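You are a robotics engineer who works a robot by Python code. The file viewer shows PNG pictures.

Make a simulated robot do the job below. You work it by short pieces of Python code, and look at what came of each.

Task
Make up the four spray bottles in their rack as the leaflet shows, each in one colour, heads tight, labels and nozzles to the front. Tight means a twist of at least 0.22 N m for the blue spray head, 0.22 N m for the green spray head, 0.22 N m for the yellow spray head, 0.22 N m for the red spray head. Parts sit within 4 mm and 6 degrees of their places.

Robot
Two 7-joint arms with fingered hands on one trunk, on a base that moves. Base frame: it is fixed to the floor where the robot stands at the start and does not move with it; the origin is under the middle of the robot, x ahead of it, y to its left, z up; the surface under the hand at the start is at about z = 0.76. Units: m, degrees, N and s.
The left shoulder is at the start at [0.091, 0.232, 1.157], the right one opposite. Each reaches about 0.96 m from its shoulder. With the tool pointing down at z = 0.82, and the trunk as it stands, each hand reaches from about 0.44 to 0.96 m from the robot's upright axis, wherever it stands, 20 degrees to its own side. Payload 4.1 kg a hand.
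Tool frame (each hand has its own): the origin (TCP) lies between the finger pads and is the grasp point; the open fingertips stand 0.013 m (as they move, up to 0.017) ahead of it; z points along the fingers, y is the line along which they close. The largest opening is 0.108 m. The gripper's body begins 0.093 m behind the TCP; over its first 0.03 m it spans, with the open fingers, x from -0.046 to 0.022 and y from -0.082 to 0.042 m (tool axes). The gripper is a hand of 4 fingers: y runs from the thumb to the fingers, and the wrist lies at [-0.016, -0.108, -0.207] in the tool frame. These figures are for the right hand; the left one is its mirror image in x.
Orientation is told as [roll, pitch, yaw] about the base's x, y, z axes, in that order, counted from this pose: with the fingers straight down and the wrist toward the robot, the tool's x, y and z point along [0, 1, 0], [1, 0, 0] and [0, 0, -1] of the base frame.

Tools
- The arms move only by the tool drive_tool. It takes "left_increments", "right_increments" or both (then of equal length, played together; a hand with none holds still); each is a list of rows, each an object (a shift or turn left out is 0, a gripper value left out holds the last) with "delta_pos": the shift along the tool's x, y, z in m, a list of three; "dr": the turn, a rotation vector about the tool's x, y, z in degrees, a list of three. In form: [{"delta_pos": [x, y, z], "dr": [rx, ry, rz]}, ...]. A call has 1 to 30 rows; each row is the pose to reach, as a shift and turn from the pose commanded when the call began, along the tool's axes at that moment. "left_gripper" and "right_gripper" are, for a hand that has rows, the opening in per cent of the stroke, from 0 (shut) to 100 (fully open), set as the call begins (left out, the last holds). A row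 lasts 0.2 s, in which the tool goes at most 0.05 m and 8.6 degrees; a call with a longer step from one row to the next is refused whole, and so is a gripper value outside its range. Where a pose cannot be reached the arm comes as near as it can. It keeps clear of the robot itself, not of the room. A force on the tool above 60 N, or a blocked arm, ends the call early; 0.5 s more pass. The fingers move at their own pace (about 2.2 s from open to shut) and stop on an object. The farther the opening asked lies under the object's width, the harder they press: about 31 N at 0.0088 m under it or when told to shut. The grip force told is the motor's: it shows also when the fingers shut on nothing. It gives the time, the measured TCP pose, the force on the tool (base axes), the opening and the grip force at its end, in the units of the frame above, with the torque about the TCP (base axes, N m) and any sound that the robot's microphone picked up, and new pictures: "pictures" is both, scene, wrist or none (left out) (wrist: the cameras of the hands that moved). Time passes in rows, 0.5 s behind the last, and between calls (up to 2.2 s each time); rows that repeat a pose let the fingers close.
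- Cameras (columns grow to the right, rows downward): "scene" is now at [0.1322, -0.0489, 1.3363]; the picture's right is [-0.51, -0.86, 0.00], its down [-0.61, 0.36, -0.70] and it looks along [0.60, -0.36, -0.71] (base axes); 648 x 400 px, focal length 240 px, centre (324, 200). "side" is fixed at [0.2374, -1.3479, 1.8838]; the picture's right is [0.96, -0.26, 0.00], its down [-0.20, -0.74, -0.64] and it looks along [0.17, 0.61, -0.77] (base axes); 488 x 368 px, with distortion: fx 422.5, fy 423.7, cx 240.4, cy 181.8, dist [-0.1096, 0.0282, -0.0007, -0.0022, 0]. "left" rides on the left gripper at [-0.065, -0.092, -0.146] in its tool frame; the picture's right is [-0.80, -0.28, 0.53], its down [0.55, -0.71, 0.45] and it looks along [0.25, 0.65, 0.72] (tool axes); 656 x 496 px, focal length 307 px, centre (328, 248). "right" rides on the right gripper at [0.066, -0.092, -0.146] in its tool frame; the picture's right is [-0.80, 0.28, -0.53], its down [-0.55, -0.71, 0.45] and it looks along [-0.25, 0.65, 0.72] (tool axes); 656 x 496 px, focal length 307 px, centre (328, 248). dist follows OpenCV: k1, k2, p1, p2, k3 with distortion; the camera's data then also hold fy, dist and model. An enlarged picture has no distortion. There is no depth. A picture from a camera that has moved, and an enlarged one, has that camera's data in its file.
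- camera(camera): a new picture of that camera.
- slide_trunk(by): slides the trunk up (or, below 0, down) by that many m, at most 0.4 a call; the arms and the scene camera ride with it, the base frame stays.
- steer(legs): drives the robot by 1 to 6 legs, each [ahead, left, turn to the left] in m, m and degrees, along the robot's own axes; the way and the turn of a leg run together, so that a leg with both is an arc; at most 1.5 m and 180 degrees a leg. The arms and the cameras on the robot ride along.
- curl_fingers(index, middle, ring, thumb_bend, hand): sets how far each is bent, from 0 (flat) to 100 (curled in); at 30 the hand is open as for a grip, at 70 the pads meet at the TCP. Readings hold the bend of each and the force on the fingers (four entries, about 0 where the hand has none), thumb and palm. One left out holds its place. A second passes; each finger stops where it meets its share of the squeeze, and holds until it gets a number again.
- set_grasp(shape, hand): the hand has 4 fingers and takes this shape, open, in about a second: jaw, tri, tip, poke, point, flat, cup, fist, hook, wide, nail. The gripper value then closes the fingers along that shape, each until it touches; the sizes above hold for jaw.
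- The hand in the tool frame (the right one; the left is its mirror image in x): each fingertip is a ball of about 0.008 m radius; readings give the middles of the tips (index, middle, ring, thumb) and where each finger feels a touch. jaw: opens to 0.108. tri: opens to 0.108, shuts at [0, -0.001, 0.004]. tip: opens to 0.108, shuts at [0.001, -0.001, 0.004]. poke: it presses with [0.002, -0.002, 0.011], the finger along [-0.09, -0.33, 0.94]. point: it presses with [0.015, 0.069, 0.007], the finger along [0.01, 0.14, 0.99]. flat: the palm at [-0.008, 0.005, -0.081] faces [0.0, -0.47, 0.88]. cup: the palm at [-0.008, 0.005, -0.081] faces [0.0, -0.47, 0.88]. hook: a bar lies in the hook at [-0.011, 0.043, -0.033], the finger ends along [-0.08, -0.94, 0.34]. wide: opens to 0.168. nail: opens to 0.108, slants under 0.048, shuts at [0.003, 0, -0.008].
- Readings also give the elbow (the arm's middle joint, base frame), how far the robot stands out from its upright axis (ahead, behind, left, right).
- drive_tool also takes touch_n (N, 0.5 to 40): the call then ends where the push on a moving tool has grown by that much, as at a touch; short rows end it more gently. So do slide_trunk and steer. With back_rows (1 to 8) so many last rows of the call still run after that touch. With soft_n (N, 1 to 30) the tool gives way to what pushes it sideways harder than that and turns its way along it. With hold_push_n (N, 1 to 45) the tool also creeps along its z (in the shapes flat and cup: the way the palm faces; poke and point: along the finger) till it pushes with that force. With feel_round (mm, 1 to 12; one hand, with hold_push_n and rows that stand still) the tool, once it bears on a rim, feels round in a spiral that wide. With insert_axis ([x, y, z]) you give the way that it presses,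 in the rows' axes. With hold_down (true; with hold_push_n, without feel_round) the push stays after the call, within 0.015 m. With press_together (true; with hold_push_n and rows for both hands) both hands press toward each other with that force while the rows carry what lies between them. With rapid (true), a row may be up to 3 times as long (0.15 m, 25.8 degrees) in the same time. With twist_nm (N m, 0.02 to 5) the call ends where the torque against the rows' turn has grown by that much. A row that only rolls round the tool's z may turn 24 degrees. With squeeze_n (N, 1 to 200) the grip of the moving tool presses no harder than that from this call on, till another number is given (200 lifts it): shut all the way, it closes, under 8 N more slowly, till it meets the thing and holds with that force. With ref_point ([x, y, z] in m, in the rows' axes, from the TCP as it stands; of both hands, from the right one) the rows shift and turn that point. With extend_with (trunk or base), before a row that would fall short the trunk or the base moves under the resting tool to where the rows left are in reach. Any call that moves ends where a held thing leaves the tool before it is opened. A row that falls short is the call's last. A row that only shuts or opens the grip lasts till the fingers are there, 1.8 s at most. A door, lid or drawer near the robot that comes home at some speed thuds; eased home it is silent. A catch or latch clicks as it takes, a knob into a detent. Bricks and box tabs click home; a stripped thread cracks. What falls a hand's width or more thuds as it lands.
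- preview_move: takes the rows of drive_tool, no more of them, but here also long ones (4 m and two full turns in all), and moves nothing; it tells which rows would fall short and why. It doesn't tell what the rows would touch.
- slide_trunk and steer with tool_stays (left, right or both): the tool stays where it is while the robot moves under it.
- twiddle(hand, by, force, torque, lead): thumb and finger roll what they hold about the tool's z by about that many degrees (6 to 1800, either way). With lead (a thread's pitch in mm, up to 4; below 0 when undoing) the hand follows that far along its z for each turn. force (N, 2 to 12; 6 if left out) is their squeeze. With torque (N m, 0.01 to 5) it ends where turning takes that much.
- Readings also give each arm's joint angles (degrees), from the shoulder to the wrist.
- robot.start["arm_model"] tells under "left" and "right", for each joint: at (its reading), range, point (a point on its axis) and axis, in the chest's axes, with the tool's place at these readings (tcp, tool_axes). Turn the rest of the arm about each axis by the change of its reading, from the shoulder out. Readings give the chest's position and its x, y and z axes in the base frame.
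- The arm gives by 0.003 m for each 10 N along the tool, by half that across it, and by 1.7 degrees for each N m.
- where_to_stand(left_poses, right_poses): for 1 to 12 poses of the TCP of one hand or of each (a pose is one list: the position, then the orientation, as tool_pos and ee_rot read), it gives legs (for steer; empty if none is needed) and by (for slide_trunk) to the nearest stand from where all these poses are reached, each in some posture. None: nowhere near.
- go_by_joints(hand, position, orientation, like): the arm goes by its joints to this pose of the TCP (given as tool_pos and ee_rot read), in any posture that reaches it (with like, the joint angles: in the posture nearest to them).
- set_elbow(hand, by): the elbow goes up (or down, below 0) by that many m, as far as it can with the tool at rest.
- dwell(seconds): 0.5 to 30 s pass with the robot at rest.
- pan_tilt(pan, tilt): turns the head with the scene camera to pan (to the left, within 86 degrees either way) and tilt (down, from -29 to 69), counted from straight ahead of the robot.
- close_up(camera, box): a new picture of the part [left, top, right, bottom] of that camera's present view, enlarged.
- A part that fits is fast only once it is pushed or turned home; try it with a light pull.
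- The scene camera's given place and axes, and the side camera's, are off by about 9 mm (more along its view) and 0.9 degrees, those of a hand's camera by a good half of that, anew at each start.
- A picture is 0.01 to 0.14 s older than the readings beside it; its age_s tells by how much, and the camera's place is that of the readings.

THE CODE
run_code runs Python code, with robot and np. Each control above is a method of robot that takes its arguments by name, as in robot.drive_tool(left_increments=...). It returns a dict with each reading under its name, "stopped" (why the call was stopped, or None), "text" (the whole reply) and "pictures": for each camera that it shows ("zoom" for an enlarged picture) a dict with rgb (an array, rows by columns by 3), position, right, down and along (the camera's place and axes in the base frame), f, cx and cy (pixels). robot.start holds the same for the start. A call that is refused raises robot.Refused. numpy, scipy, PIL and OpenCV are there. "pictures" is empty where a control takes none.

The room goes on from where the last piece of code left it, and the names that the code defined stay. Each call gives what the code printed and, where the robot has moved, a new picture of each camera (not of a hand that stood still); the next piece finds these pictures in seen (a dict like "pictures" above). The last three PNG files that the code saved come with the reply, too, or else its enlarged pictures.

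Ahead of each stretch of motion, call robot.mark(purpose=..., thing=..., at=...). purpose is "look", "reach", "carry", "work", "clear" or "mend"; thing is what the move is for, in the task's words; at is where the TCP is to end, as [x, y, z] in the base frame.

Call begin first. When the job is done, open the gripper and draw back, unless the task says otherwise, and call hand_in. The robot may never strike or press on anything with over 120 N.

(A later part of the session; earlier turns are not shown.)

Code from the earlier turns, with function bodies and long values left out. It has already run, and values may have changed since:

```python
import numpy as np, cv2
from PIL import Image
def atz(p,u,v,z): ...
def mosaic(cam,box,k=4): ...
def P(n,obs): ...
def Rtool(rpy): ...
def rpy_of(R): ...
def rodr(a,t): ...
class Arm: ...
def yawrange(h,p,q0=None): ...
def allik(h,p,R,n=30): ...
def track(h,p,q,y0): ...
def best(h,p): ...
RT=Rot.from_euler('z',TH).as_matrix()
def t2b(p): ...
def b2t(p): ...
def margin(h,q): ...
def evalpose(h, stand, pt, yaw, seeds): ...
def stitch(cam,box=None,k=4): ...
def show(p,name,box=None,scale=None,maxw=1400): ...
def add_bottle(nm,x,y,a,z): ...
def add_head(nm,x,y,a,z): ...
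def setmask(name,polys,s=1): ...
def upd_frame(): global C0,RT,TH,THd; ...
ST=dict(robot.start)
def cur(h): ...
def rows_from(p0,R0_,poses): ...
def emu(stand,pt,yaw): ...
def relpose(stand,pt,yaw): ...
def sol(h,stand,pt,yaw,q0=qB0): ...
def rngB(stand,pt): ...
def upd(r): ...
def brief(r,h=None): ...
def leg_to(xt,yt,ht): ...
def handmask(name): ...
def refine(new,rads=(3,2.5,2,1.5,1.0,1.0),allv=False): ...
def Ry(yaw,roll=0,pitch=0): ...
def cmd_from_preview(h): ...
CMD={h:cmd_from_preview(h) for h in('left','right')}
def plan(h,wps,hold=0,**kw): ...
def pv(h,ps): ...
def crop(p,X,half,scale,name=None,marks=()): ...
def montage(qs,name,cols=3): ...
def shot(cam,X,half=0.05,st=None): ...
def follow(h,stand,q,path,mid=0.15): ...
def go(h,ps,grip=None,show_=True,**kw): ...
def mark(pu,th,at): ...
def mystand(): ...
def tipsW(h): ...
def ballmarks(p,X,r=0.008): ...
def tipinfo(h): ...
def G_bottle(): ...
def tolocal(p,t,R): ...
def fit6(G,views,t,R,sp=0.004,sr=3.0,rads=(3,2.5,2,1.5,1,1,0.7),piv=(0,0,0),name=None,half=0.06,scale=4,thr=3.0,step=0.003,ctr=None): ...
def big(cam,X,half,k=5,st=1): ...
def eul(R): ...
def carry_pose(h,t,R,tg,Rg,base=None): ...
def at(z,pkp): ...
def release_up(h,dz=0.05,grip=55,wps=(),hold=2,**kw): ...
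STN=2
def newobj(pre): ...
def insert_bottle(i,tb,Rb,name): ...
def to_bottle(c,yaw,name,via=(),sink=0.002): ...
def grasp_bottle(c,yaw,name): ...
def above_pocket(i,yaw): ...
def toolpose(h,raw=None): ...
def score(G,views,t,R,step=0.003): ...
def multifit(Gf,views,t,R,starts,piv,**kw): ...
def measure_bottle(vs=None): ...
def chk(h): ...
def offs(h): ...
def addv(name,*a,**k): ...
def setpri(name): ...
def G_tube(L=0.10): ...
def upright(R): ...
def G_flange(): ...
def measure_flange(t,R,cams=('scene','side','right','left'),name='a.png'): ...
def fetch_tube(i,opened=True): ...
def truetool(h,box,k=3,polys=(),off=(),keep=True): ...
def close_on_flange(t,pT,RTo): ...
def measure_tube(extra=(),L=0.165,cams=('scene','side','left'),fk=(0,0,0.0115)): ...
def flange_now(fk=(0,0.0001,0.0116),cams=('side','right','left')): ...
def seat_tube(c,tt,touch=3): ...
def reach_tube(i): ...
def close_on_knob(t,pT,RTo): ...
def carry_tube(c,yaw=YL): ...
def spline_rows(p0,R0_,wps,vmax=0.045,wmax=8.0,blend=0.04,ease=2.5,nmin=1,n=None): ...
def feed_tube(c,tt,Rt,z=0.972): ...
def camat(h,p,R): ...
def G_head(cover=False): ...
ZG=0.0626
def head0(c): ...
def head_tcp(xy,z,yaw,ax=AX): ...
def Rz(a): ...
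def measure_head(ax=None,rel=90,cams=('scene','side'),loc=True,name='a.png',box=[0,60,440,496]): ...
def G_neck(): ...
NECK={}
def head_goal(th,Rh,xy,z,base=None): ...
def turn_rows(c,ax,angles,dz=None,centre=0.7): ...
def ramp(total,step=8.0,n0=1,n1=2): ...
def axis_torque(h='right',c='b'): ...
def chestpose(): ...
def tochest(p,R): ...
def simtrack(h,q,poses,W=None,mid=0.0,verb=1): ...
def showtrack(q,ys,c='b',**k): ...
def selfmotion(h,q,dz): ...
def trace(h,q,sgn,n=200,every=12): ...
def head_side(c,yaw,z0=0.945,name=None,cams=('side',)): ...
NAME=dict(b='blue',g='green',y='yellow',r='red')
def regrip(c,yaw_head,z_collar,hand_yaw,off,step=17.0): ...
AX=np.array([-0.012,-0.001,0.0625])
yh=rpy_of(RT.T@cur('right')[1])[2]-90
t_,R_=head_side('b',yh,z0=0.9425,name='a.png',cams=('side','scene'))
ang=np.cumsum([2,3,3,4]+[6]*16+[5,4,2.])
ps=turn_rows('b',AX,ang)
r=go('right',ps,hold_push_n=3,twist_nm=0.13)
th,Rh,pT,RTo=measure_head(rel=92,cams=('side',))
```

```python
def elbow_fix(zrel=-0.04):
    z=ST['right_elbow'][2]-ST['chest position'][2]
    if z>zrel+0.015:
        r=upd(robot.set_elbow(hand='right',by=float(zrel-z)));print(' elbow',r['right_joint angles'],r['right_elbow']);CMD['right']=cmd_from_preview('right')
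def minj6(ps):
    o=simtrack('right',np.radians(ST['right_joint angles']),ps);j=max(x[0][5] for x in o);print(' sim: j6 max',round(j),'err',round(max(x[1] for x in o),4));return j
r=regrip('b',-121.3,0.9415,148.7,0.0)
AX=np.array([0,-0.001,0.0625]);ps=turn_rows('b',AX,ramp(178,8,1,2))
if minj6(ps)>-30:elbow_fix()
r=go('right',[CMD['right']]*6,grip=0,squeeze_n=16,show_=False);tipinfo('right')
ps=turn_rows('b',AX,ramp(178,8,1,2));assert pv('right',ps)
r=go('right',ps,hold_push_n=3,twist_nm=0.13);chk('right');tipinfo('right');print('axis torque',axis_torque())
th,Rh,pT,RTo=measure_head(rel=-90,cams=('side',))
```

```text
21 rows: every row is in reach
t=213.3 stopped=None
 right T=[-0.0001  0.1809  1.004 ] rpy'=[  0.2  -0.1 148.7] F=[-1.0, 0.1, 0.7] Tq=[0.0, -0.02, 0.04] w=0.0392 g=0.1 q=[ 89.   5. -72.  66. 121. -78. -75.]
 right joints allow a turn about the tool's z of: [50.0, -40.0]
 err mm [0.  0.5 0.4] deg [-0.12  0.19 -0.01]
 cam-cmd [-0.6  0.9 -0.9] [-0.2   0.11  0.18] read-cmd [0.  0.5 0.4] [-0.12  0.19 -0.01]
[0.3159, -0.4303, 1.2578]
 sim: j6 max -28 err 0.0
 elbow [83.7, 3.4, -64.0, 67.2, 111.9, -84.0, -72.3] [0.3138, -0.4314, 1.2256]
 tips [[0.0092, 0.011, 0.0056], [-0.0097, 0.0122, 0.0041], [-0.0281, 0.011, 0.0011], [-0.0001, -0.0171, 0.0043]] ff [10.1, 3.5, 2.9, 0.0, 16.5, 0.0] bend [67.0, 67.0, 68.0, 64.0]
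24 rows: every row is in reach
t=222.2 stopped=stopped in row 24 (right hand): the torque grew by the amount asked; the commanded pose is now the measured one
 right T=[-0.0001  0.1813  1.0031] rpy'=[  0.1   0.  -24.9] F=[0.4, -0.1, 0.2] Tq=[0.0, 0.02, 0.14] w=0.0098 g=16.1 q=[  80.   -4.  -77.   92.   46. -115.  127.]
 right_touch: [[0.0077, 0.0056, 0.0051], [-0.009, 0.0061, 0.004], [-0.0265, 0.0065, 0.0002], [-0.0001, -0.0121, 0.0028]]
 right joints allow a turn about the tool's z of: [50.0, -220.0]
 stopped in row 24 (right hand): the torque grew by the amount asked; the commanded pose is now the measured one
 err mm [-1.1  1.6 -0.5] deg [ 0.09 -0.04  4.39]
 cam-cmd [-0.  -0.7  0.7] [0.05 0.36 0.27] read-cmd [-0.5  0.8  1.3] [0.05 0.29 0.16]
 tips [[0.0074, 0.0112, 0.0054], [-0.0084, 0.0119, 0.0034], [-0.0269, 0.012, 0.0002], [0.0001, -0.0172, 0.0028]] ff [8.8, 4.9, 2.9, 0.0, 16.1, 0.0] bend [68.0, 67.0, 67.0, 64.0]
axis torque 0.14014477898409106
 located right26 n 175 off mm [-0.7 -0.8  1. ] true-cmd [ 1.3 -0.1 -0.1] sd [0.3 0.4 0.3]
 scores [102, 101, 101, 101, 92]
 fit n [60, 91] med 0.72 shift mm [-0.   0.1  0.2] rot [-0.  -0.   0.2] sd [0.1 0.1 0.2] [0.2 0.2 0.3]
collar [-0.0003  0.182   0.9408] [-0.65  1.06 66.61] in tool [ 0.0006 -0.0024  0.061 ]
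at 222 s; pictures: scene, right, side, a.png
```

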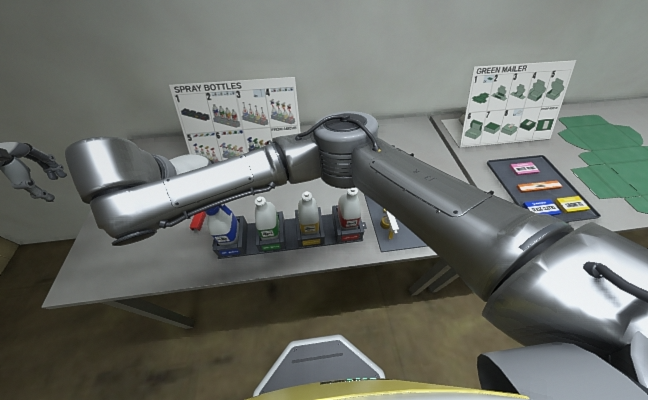

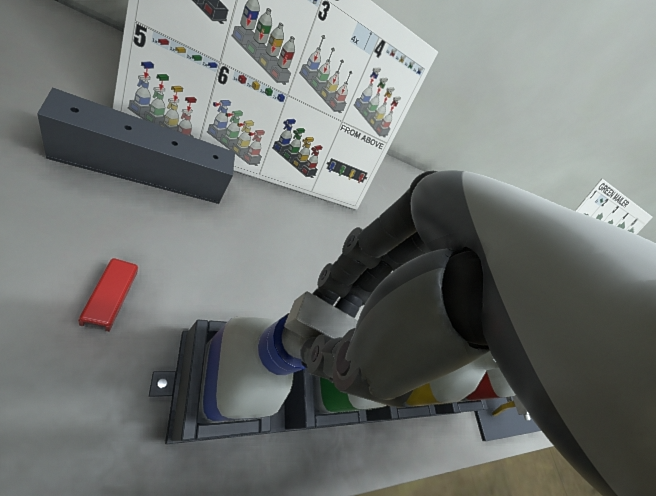

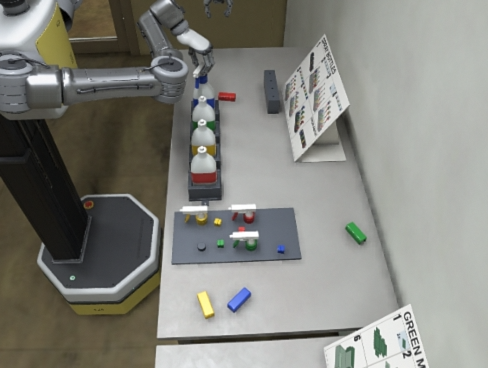

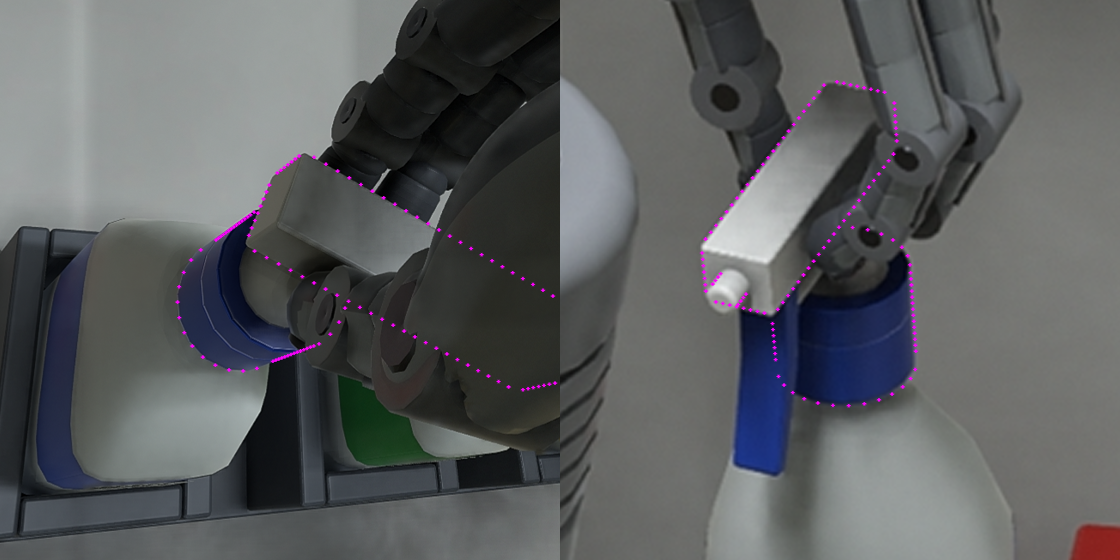

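```python
import inspect
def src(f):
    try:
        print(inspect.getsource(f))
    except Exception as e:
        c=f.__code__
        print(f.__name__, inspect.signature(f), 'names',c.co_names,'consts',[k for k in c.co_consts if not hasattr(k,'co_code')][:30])
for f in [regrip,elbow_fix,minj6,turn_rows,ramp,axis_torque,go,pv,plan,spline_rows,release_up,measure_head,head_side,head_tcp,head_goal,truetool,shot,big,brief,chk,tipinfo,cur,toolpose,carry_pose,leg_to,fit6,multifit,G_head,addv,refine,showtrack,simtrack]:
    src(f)
print(ST['text'])
print(AX)
```

```text
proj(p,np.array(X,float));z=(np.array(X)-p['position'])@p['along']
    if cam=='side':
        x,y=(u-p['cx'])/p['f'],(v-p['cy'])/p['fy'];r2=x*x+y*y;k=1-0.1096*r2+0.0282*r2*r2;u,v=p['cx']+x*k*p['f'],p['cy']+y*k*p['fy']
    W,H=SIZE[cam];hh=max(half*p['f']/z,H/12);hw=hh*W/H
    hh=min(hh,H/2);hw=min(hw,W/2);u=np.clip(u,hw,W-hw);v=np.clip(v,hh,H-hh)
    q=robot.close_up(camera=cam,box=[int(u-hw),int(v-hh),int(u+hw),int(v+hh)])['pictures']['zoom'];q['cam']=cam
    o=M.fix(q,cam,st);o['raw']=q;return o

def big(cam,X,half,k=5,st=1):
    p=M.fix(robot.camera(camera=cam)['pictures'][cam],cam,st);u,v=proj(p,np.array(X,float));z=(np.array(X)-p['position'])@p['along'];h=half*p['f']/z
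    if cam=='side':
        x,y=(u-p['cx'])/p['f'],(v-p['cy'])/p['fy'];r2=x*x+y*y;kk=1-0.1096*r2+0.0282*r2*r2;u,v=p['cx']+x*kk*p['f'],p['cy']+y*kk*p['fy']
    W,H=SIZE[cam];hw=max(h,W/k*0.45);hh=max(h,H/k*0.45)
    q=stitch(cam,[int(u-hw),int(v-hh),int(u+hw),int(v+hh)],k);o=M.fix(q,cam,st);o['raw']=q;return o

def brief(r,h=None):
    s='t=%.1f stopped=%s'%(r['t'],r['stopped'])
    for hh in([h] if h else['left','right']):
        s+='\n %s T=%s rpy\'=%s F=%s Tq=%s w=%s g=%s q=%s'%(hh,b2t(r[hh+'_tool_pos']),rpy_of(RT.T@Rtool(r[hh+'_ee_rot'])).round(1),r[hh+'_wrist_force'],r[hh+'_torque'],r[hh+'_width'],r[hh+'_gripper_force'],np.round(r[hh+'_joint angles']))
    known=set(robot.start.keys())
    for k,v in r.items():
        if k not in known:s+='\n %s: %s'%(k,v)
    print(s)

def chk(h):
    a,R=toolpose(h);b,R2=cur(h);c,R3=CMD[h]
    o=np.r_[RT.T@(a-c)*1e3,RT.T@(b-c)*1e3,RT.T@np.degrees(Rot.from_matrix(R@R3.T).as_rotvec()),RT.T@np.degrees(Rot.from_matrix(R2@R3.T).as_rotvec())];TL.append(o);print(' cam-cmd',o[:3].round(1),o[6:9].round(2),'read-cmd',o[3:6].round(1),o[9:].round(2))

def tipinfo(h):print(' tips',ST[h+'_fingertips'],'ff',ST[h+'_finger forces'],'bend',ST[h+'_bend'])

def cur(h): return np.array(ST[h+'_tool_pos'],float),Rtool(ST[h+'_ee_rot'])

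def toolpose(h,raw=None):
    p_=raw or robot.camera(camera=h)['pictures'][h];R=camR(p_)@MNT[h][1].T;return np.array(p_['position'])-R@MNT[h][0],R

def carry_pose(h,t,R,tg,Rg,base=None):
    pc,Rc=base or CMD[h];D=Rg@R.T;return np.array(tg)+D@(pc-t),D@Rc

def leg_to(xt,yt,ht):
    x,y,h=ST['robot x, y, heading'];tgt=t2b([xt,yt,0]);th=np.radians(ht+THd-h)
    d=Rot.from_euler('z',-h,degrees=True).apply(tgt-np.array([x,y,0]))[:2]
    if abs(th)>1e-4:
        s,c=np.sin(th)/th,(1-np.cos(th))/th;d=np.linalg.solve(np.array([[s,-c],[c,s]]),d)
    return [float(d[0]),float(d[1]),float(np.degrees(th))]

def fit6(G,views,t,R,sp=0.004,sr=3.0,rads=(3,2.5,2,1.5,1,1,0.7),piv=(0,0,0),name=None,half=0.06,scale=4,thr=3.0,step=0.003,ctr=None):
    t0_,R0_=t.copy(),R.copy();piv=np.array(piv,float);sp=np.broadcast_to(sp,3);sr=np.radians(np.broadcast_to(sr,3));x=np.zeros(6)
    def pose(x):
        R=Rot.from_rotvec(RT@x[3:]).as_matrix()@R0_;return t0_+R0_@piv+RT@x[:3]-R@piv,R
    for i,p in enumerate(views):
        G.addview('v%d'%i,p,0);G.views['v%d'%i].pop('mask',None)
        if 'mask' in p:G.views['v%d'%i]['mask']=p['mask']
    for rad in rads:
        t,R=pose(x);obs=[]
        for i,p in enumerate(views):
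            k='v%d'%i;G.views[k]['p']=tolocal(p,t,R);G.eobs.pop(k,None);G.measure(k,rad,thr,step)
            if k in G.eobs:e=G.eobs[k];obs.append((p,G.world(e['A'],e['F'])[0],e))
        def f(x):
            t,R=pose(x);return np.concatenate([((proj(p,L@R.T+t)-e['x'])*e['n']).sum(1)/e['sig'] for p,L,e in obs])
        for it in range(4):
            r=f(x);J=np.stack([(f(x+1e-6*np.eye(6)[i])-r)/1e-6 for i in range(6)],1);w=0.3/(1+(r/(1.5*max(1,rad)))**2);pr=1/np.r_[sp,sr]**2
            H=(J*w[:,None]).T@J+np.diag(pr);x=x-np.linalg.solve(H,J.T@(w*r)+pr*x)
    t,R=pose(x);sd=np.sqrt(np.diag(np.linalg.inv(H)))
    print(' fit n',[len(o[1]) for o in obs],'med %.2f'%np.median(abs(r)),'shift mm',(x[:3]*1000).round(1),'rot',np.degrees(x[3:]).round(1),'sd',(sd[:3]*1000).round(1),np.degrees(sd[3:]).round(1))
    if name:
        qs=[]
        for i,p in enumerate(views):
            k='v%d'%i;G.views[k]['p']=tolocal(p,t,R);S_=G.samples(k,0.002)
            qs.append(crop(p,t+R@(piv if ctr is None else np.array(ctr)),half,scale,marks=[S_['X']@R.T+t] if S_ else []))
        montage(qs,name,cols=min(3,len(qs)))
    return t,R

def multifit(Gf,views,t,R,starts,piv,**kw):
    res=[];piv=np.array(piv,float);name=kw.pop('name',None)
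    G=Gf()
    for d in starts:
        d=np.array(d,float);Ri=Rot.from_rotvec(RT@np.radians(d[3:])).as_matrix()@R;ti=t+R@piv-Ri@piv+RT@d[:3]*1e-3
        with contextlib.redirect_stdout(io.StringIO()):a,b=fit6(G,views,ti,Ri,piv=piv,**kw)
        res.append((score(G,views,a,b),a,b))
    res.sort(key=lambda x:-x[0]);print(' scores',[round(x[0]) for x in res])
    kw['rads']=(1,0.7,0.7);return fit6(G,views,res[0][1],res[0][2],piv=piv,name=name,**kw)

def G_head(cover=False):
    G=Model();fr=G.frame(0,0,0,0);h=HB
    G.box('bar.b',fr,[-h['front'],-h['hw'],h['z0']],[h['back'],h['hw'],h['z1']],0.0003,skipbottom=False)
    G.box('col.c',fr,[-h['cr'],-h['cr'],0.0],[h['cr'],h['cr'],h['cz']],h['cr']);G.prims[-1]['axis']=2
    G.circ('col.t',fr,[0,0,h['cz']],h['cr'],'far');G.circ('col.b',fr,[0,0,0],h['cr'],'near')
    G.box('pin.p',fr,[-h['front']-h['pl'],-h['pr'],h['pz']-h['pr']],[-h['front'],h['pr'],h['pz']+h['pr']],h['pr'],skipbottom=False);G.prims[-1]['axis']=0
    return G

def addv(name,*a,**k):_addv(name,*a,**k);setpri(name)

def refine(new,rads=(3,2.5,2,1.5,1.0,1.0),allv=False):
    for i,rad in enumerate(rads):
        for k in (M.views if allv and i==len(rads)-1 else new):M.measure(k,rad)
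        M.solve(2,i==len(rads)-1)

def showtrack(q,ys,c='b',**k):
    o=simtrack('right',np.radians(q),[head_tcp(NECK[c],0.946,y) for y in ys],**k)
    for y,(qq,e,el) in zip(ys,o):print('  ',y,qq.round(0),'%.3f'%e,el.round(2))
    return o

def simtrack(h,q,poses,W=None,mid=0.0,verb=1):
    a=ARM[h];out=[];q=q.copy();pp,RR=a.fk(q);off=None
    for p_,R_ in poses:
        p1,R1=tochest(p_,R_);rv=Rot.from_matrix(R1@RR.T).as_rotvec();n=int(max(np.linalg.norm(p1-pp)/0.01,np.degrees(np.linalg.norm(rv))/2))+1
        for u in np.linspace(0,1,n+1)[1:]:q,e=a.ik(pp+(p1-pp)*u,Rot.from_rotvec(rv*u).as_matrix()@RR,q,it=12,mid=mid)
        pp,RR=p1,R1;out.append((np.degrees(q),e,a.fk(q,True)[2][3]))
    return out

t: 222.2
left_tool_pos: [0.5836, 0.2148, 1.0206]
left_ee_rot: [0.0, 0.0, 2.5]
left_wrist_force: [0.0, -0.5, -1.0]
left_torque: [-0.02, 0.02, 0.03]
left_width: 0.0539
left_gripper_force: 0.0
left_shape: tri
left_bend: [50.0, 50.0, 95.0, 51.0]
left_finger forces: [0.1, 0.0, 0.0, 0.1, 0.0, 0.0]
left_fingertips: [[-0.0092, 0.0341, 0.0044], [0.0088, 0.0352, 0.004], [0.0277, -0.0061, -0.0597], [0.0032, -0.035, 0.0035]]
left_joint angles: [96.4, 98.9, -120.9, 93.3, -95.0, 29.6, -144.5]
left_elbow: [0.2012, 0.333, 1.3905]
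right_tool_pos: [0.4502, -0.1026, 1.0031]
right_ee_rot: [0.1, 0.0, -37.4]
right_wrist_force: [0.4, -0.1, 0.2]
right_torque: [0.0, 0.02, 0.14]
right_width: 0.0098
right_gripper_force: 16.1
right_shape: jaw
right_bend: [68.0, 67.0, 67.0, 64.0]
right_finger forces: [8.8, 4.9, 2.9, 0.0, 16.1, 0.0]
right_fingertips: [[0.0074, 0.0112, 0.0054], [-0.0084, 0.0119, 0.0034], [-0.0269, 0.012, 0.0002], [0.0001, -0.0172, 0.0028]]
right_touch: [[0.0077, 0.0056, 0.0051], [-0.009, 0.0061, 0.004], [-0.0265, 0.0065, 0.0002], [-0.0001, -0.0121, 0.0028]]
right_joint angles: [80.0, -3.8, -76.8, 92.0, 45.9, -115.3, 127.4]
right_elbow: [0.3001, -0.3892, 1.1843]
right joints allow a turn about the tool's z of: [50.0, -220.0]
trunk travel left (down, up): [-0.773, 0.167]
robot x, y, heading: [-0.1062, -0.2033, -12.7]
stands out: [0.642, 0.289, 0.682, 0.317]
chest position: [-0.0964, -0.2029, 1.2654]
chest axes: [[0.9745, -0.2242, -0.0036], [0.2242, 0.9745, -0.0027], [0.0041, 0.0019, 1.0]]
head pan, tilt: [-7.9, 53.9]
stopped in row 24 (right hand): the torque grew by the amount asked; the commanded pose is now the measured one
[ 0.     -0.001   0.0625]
at 222 s; pictures: none, as the robot has not moved
```

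```python
ang=list(ramp(30,3.0,1,2))
ps=[CMD['right']]*2+turn_rows('b',AX,ang,dz=[-a/360*0.003 for a in ang],centre=0.0)
if pv('right',ps):
    mark('work','blue spray head',ps[-1][0])
    r=go('right',ps,grip=0,squeeze_n=25,twist_nm=0.12);tipinfo('right');print(r['text'].split('\n')[-1],axis_torque())
    t,R=head_side('b',40,0.9405,'a.png',cams=('side','scene'))
```

```text
14 rows: every row is in reach
t=223.8 stopped=stopped in row 6 (right hand): the torque grew by the amount asked; the commanded pose is now the measured one
 right T=[-0.0003  0.1811  1.0032] rpy'=[  0.1  -0.2 -28.7] F=[-0.3, 0.3, 0.1] Tq=[0.04, -0.02, 0.1] w=0.0083 g=25.0 q=[  82.   -4.  -78.   91.   50. -116.  132.]
 right_touch: [[0.0086, 0.0061, 0.0038], [-0.0099, 0.0062, 0.0039], [-0.0279, 0.0065, 0.0003], [0.0003, -0.0121, 0.003]]
 right joints allow a turn about the tool's z of: [50.0, -220.0]
 stopped in row 6 (right hand): the torque grew by the amount asked; the commanded pose is now the measured one
 err mm [-0.3  0.9  1.6] deg [ 0.    0.11 26.36]
 tips [[0.0089, 0.0097, 0.0044], [-0.0089, 0.0119, 0.0034], [-0.0266, 0.013, 0.0006], [0.0001, -0.0172, 0.0028]] ff [14.8, 6.4, 4.5, 0.0, 25.7, 0.0] bend [68.0, 67.0, 67.0, 64.0]
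stopped in row 6 (right hand): the torque grew by the amount asked; the commanded pose is now the measured one 0.10010577898409105
head b [-0.0011  0.1831  0.9423] [-0.27 -0.02 40.54]
at 224 s; pictures: scene, right, side, a.png
```

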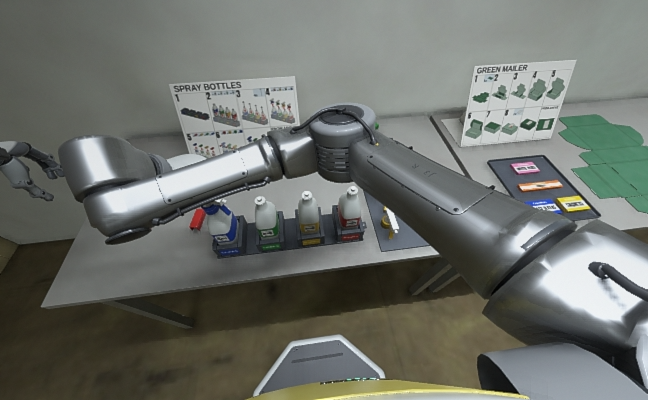

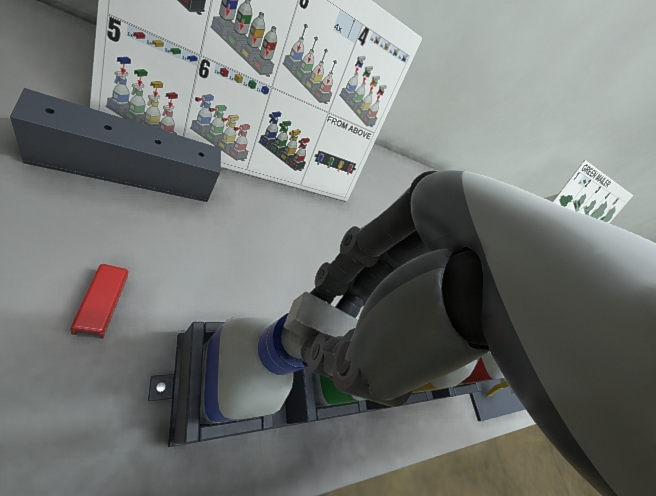

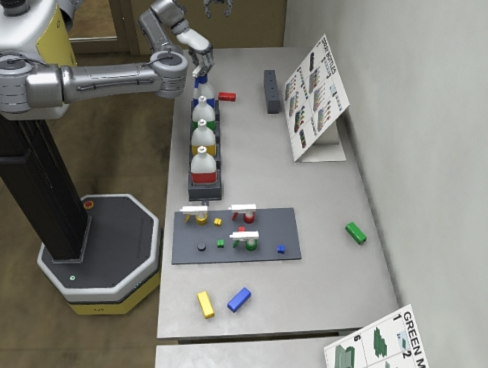

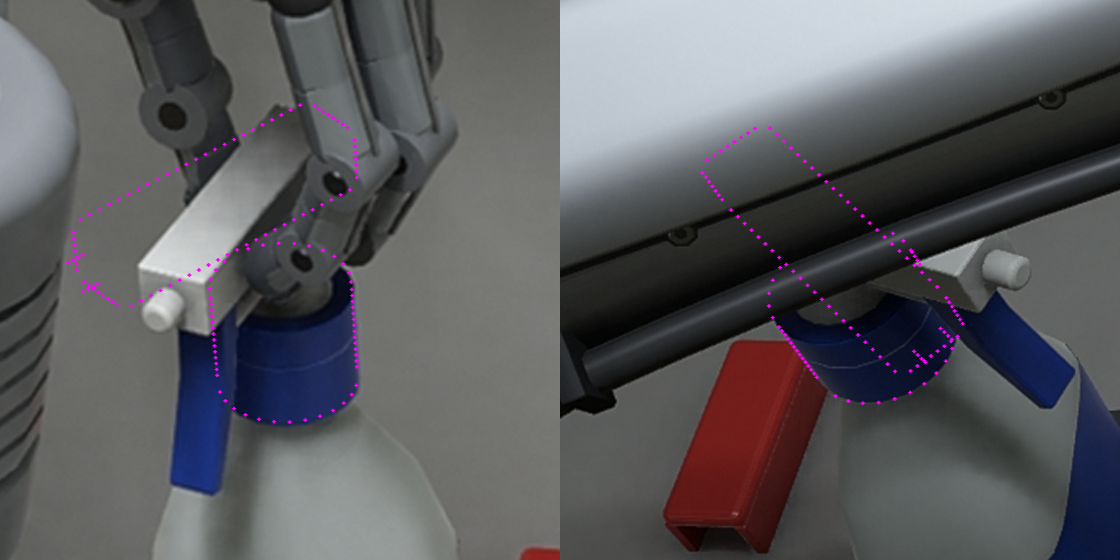

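```python
t,R=head_side('b',65,0.9405,'a.png',cams=('side','scene'))
pT,RTo=toolpose('right');print(rpy_of(RT.T@RTo))
q=shot('side',NECK['b']-[0,0,0.08],0.14,STN);Image.fromarray(q['rgb']).save('b.png')
q=shot('right',NECK['b']-[0,0,0.02],0.1,STN);Image.fromarray(q['rgb']).save('c.png')
```

```text
head b [-0.0007  0.1835  0.9413] [ 0.35  0.4  63.45]
[ -0.0109  -0.1785 -28.713 ]
at 224 s; pictures: a.png, b.png, c.png
```

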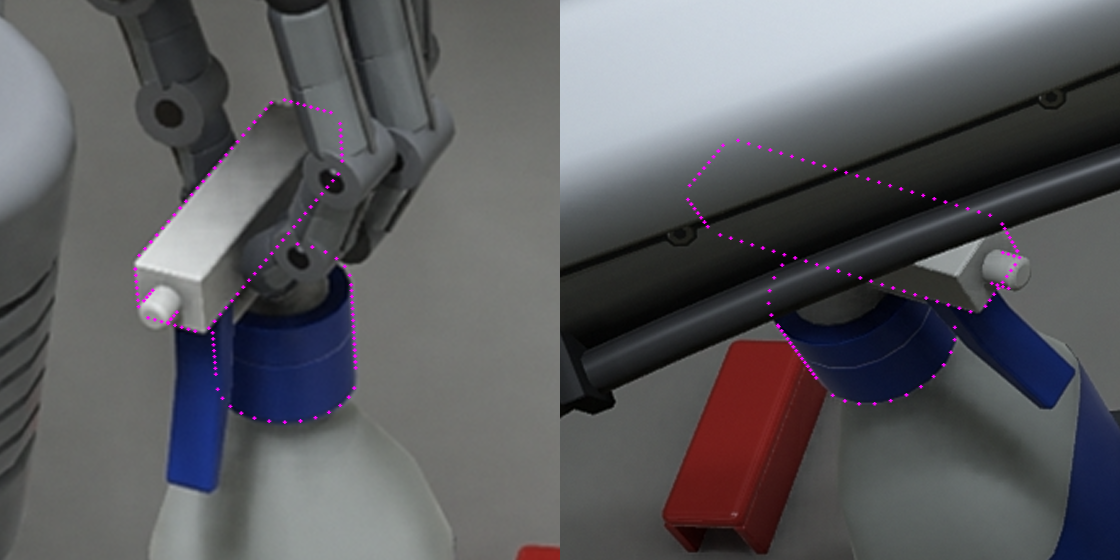

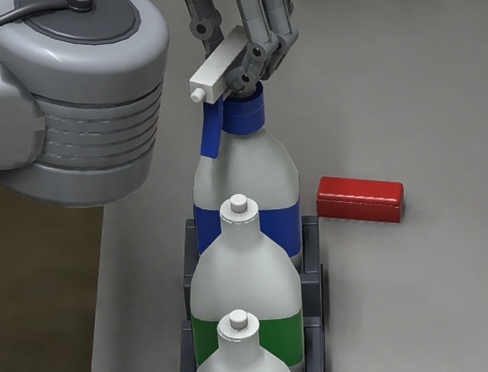

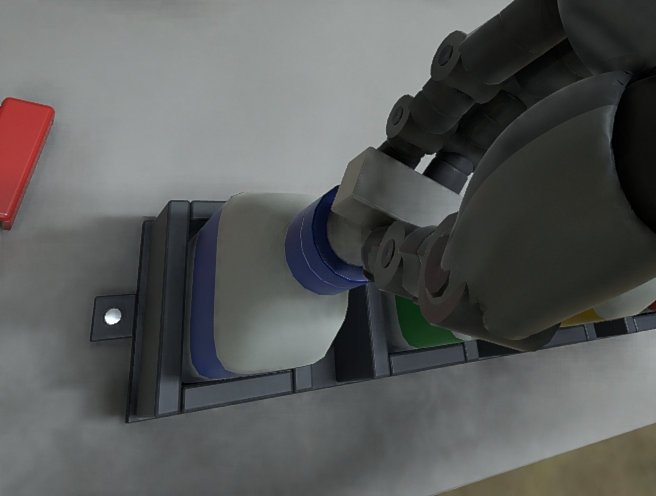

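```python
q=robot.close_up(camera='right',box=[325,10,435,120])['pictures']['zoom'];Image.fromarray(q['rgb']).resize((q['rgb'].shape[1]*3//2,q['rgb'].shape[0]*3//2),Image.LANCZOS).save('a.png')
q=robot.close_up(camera='right',box=[250,95,400,205])['pictures']['zoom'];Image.fromarray(q['rgb']).resize((q['rgb'].shape[1]*3//2,q['rgb'].shape[0]*3//2),Image.LANCZOS).save('b.png')
q=robot.close_up(camera='scene',box=[215,72,315,140])['pictures']['zoom'];Image.fromarray(q['rgb']).resize((q['rgb'].shape[1]*3//2,q['rgb'].shape[0]*3//2),Image.LANCZOS).save('c.png')
```

```text
at 224 s; pictures: a.png, b.png, c.png
```

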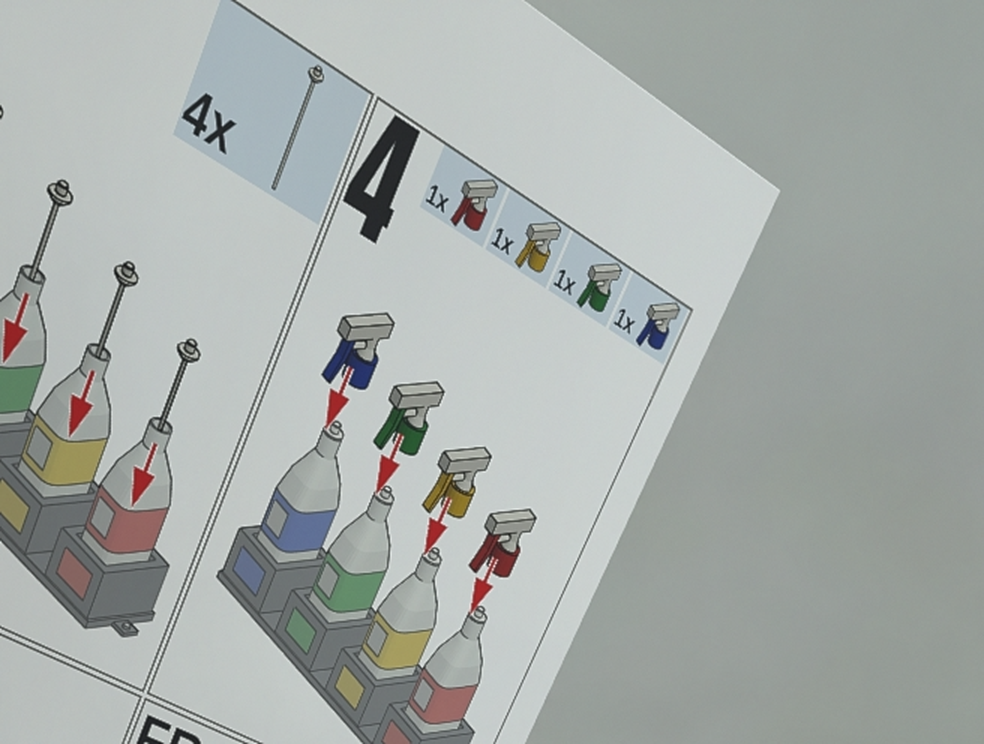

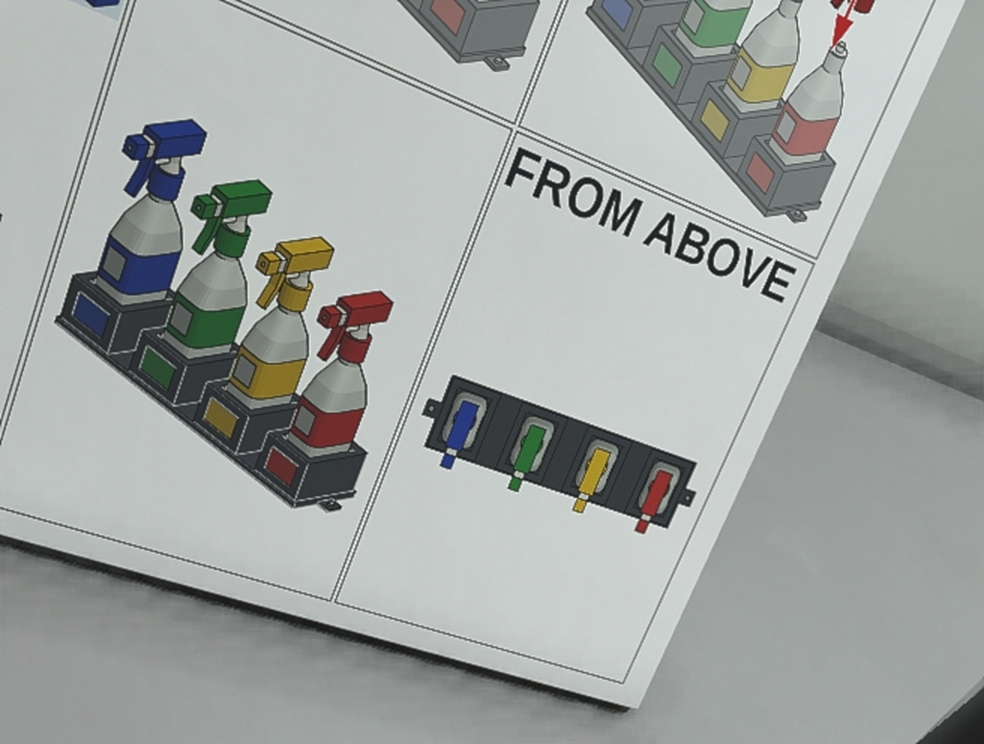

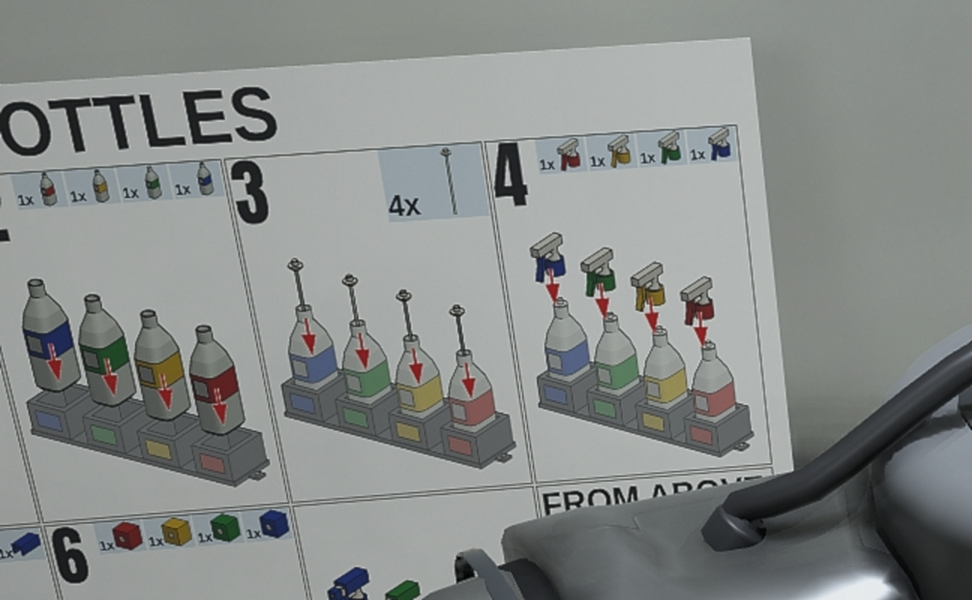

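```python
ang=list(ramp(20,1.6,1,2))
ps=turn_rows('b',AX,ang,dz=[-a/360*0.003 for a in ang],centre=0.0)
mark('work','blue spray head',ps[-1][0])
r=go('right',ps,twist_nm=0.2);tipinfo('right');print(len(ps),r['text'].split('\n')[-1],axis_torque())
yh=rpy_of(RT.T@cur('right')[1])[2]+92
t,R=head_side('b',yh,0.9405,'a.png',cams=('side','scene'))
```

```text
t=225.1 stopped=stopped in row 4 (right hand): the torque grew by the amount asked; the commanded pose is now the measured one
 right T=[0.0004 0.1812 1.0032] rpy'=[ -0.2  -0.1 -31.5] F=[-1.0, -0.6, 0.0] Tq=[0.07, 0.0, 0.2] w=0.0083 g=24.9 q=[  86.   -4.  -80.   90.   55. -114.  136.]
 right_touch: [[0.0089, 0.0052, 0.0042], [-0.0096, 0.0069, 0.0039], [-0.0282, 0.0078, -0.0004], [-0.0006, -0.0121, 0.0031]]
 right joints allow a turn about the tool's z of: [50.0, -220.0]
 stopped in row 4 (right hand): the torque grew by the amount asked; the commanded pose is now the measured one
 err mm [0.  1.5 1.6] deg [ 0.01  0.49 17.52]
 tips [[0.0089, 0.0097, 0.0044], [-0.0089, 0.0119, 0.0034], [-0.0266, 0.0135, -0.0008], [0.0001, -0.0172, 0.0028]] ff [13.5, 7.6, 4.4, 0.0, 25.5, 0.0] bend [68.0, 67.0, 66.0, 64.0]
14 stopped in row 4 (right hand): the torque grew by the amount asked; the commanded pose is now the measured one 0.20016277898409104
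head b [0.0001 0.1838 0.9408] [-0.11  0.64 63.35]
at 225 s; pictures: scene, side, a.png
```

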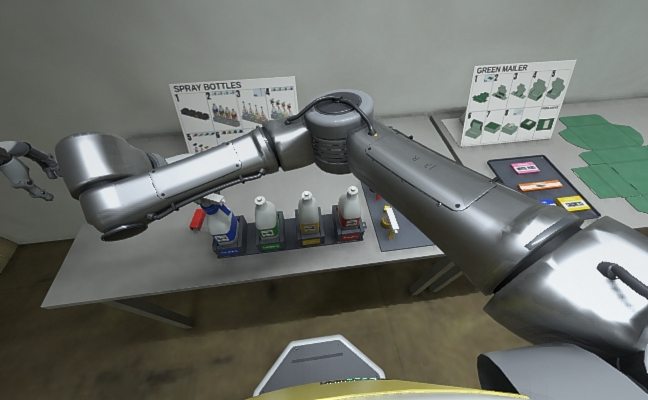

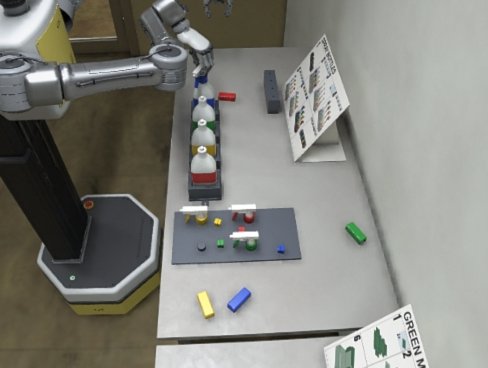

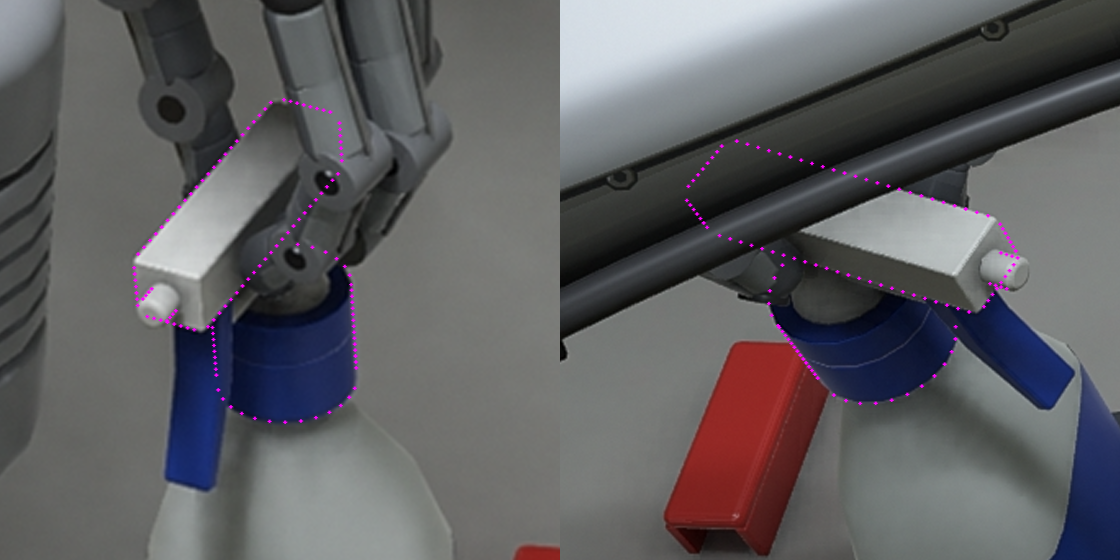

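```python
r=robot.camera(camera='right');print(r['text'][:1500])
r=robot.preview_move(right_increments=[{'delta_pos':[0,0,0]}]);print(r['text'][:600])
qs=[shot('side',NECK['b']-[0,0,0.02],0.06,STN),shot('scene',NECK['b']-[0,0,0.02],0.06,STN),shot('right',NECK['b']-[0,0,0.02],0.05,STN)]
try:
    qs.append(shot('left',NECK['b']-[0,0,0.02],0.06,STN))
except Exception as e:print(e)
W=Image.new('RGB',(1312,992))
for i,q in enumerate(qs):W.paste(Image.fromarray(q['rgb']).resize((656,496)),((i%2)*656,(i//2)*496))
W.save('a.png')
```

```text
taken
every row is in reach
right fingertips at the last pose, as now bent (base frame): [[0.464, -0.104, 0.998], [0.453, -0.119, 0.998], [0.442, -0.133, 1.002], [0.439, -0.092, 0.999]]
at 225 s; pictures: scene, side, a.png
```

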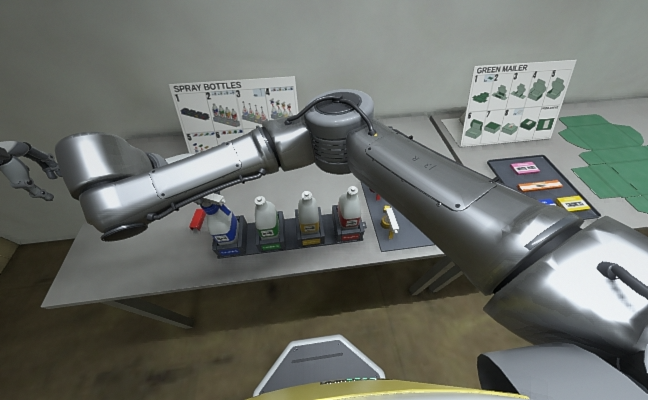

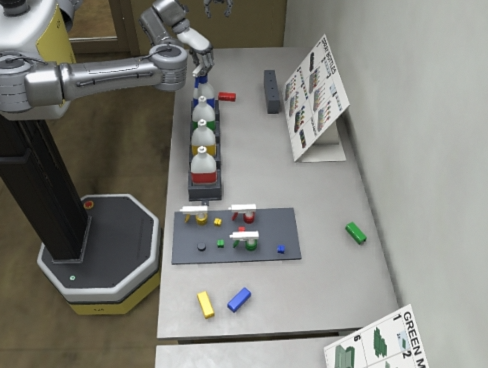

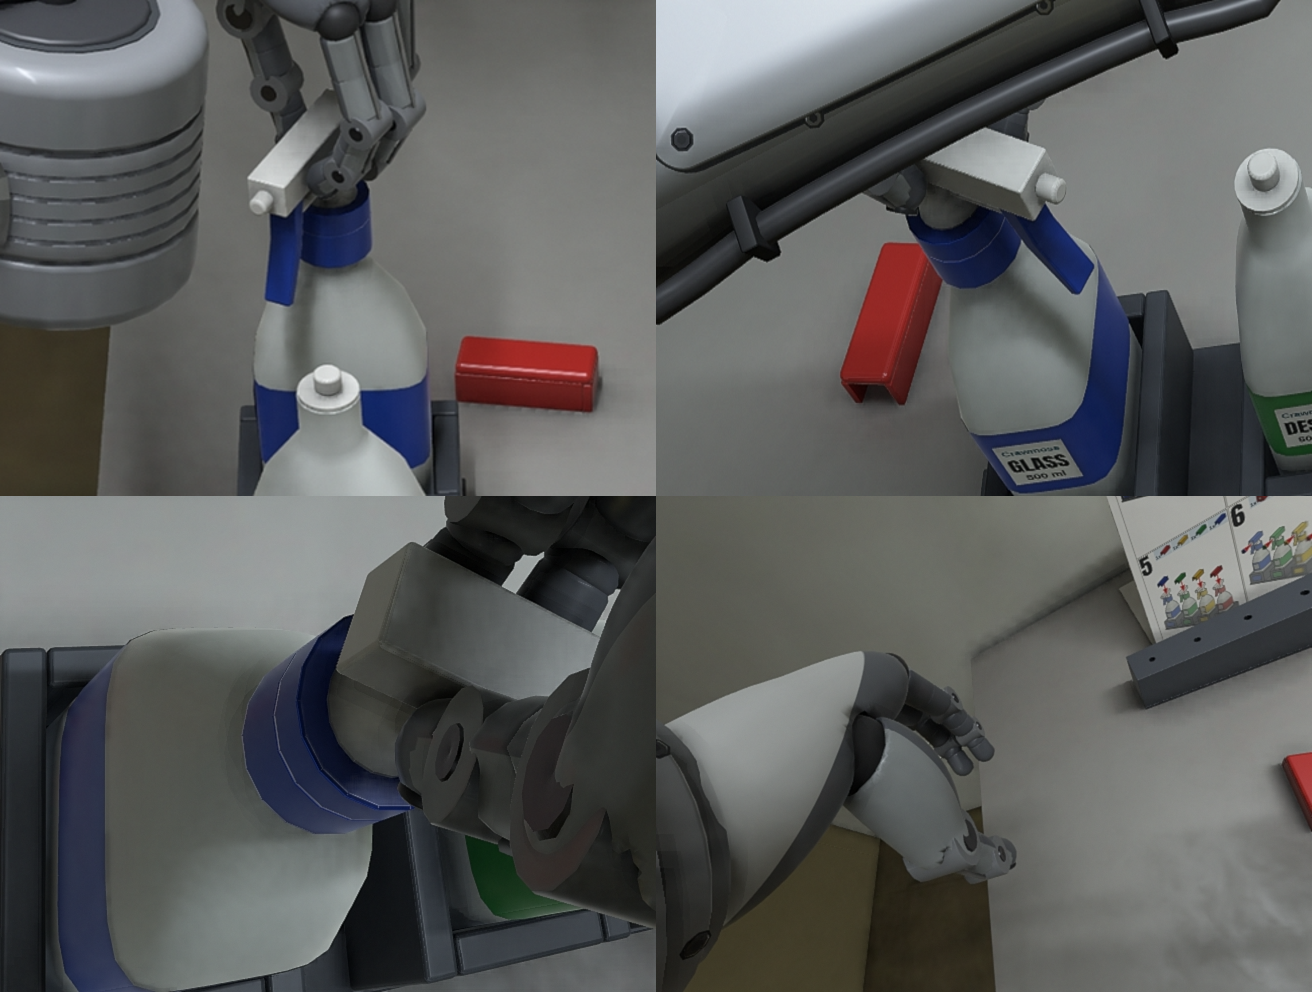

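```python
ang=[1,2.2,3.4,4.4,5,5,5]
ps=turn_rows('b',AX,ang,centre=0.0)
mark('work','blue spray head',ps[-1][0])
r=go('right',ps,twist_nm=0.24);tipinfo('right');print(len(ps),r['text'].split('\n')[-1],axis_torque())
t,R=head_side('b',62,0.9405,'a.png',cams=('side','scene'))
```

```text
t=228.2 stopped=None
 right T=[-0.0002  0.1812  1.003 ] rpy'=[ -0.3  -0.5 -36. ] F=[0.6, -0.7, 2.7] Tq=[0.01, 0.04, 0.33] w=0.0084 g=25.3 q=[  91.   -4.  -84.   88.   64. -110.  144.]
 left_mean force: [0.04, -0.14, 0.08]
 right_mean force: [-0.95, -1.36, 3.01]
 right_touch: [[0.0084, 0.0047, 0.0036], [-0.0089, 0.006, 0.0039], [-0.0275, 0.0098, 0.0006], [0.0008, -0.0121, 0.0028]]
 right joints allow a turn about the tool's z of: [40.0, -120.0]
 err mm [-1.1  1.4  1.3] deg [-0.31 -0.03  0.79]
 tips [[0.0091, 0.0093, 0.004], [-0.0079, 0.0122, 0.0042], [-0.0278, 0.0149, 0.0], [0.0001, -0.0172, 0.0028]] ff [12.6, 7.7, 5.6, 0.0, 25.7, 0.0] bend [69.0, 67.0, 65.0, 64.0]
7 head pan, tilt: [-7.9, 53.9] 0.33056060543403554
head b [-0.0003  0.1839  0.9404] [-0.07  0.45 61.75]
at 228 s; pictures: scene, right, side, a.png
```

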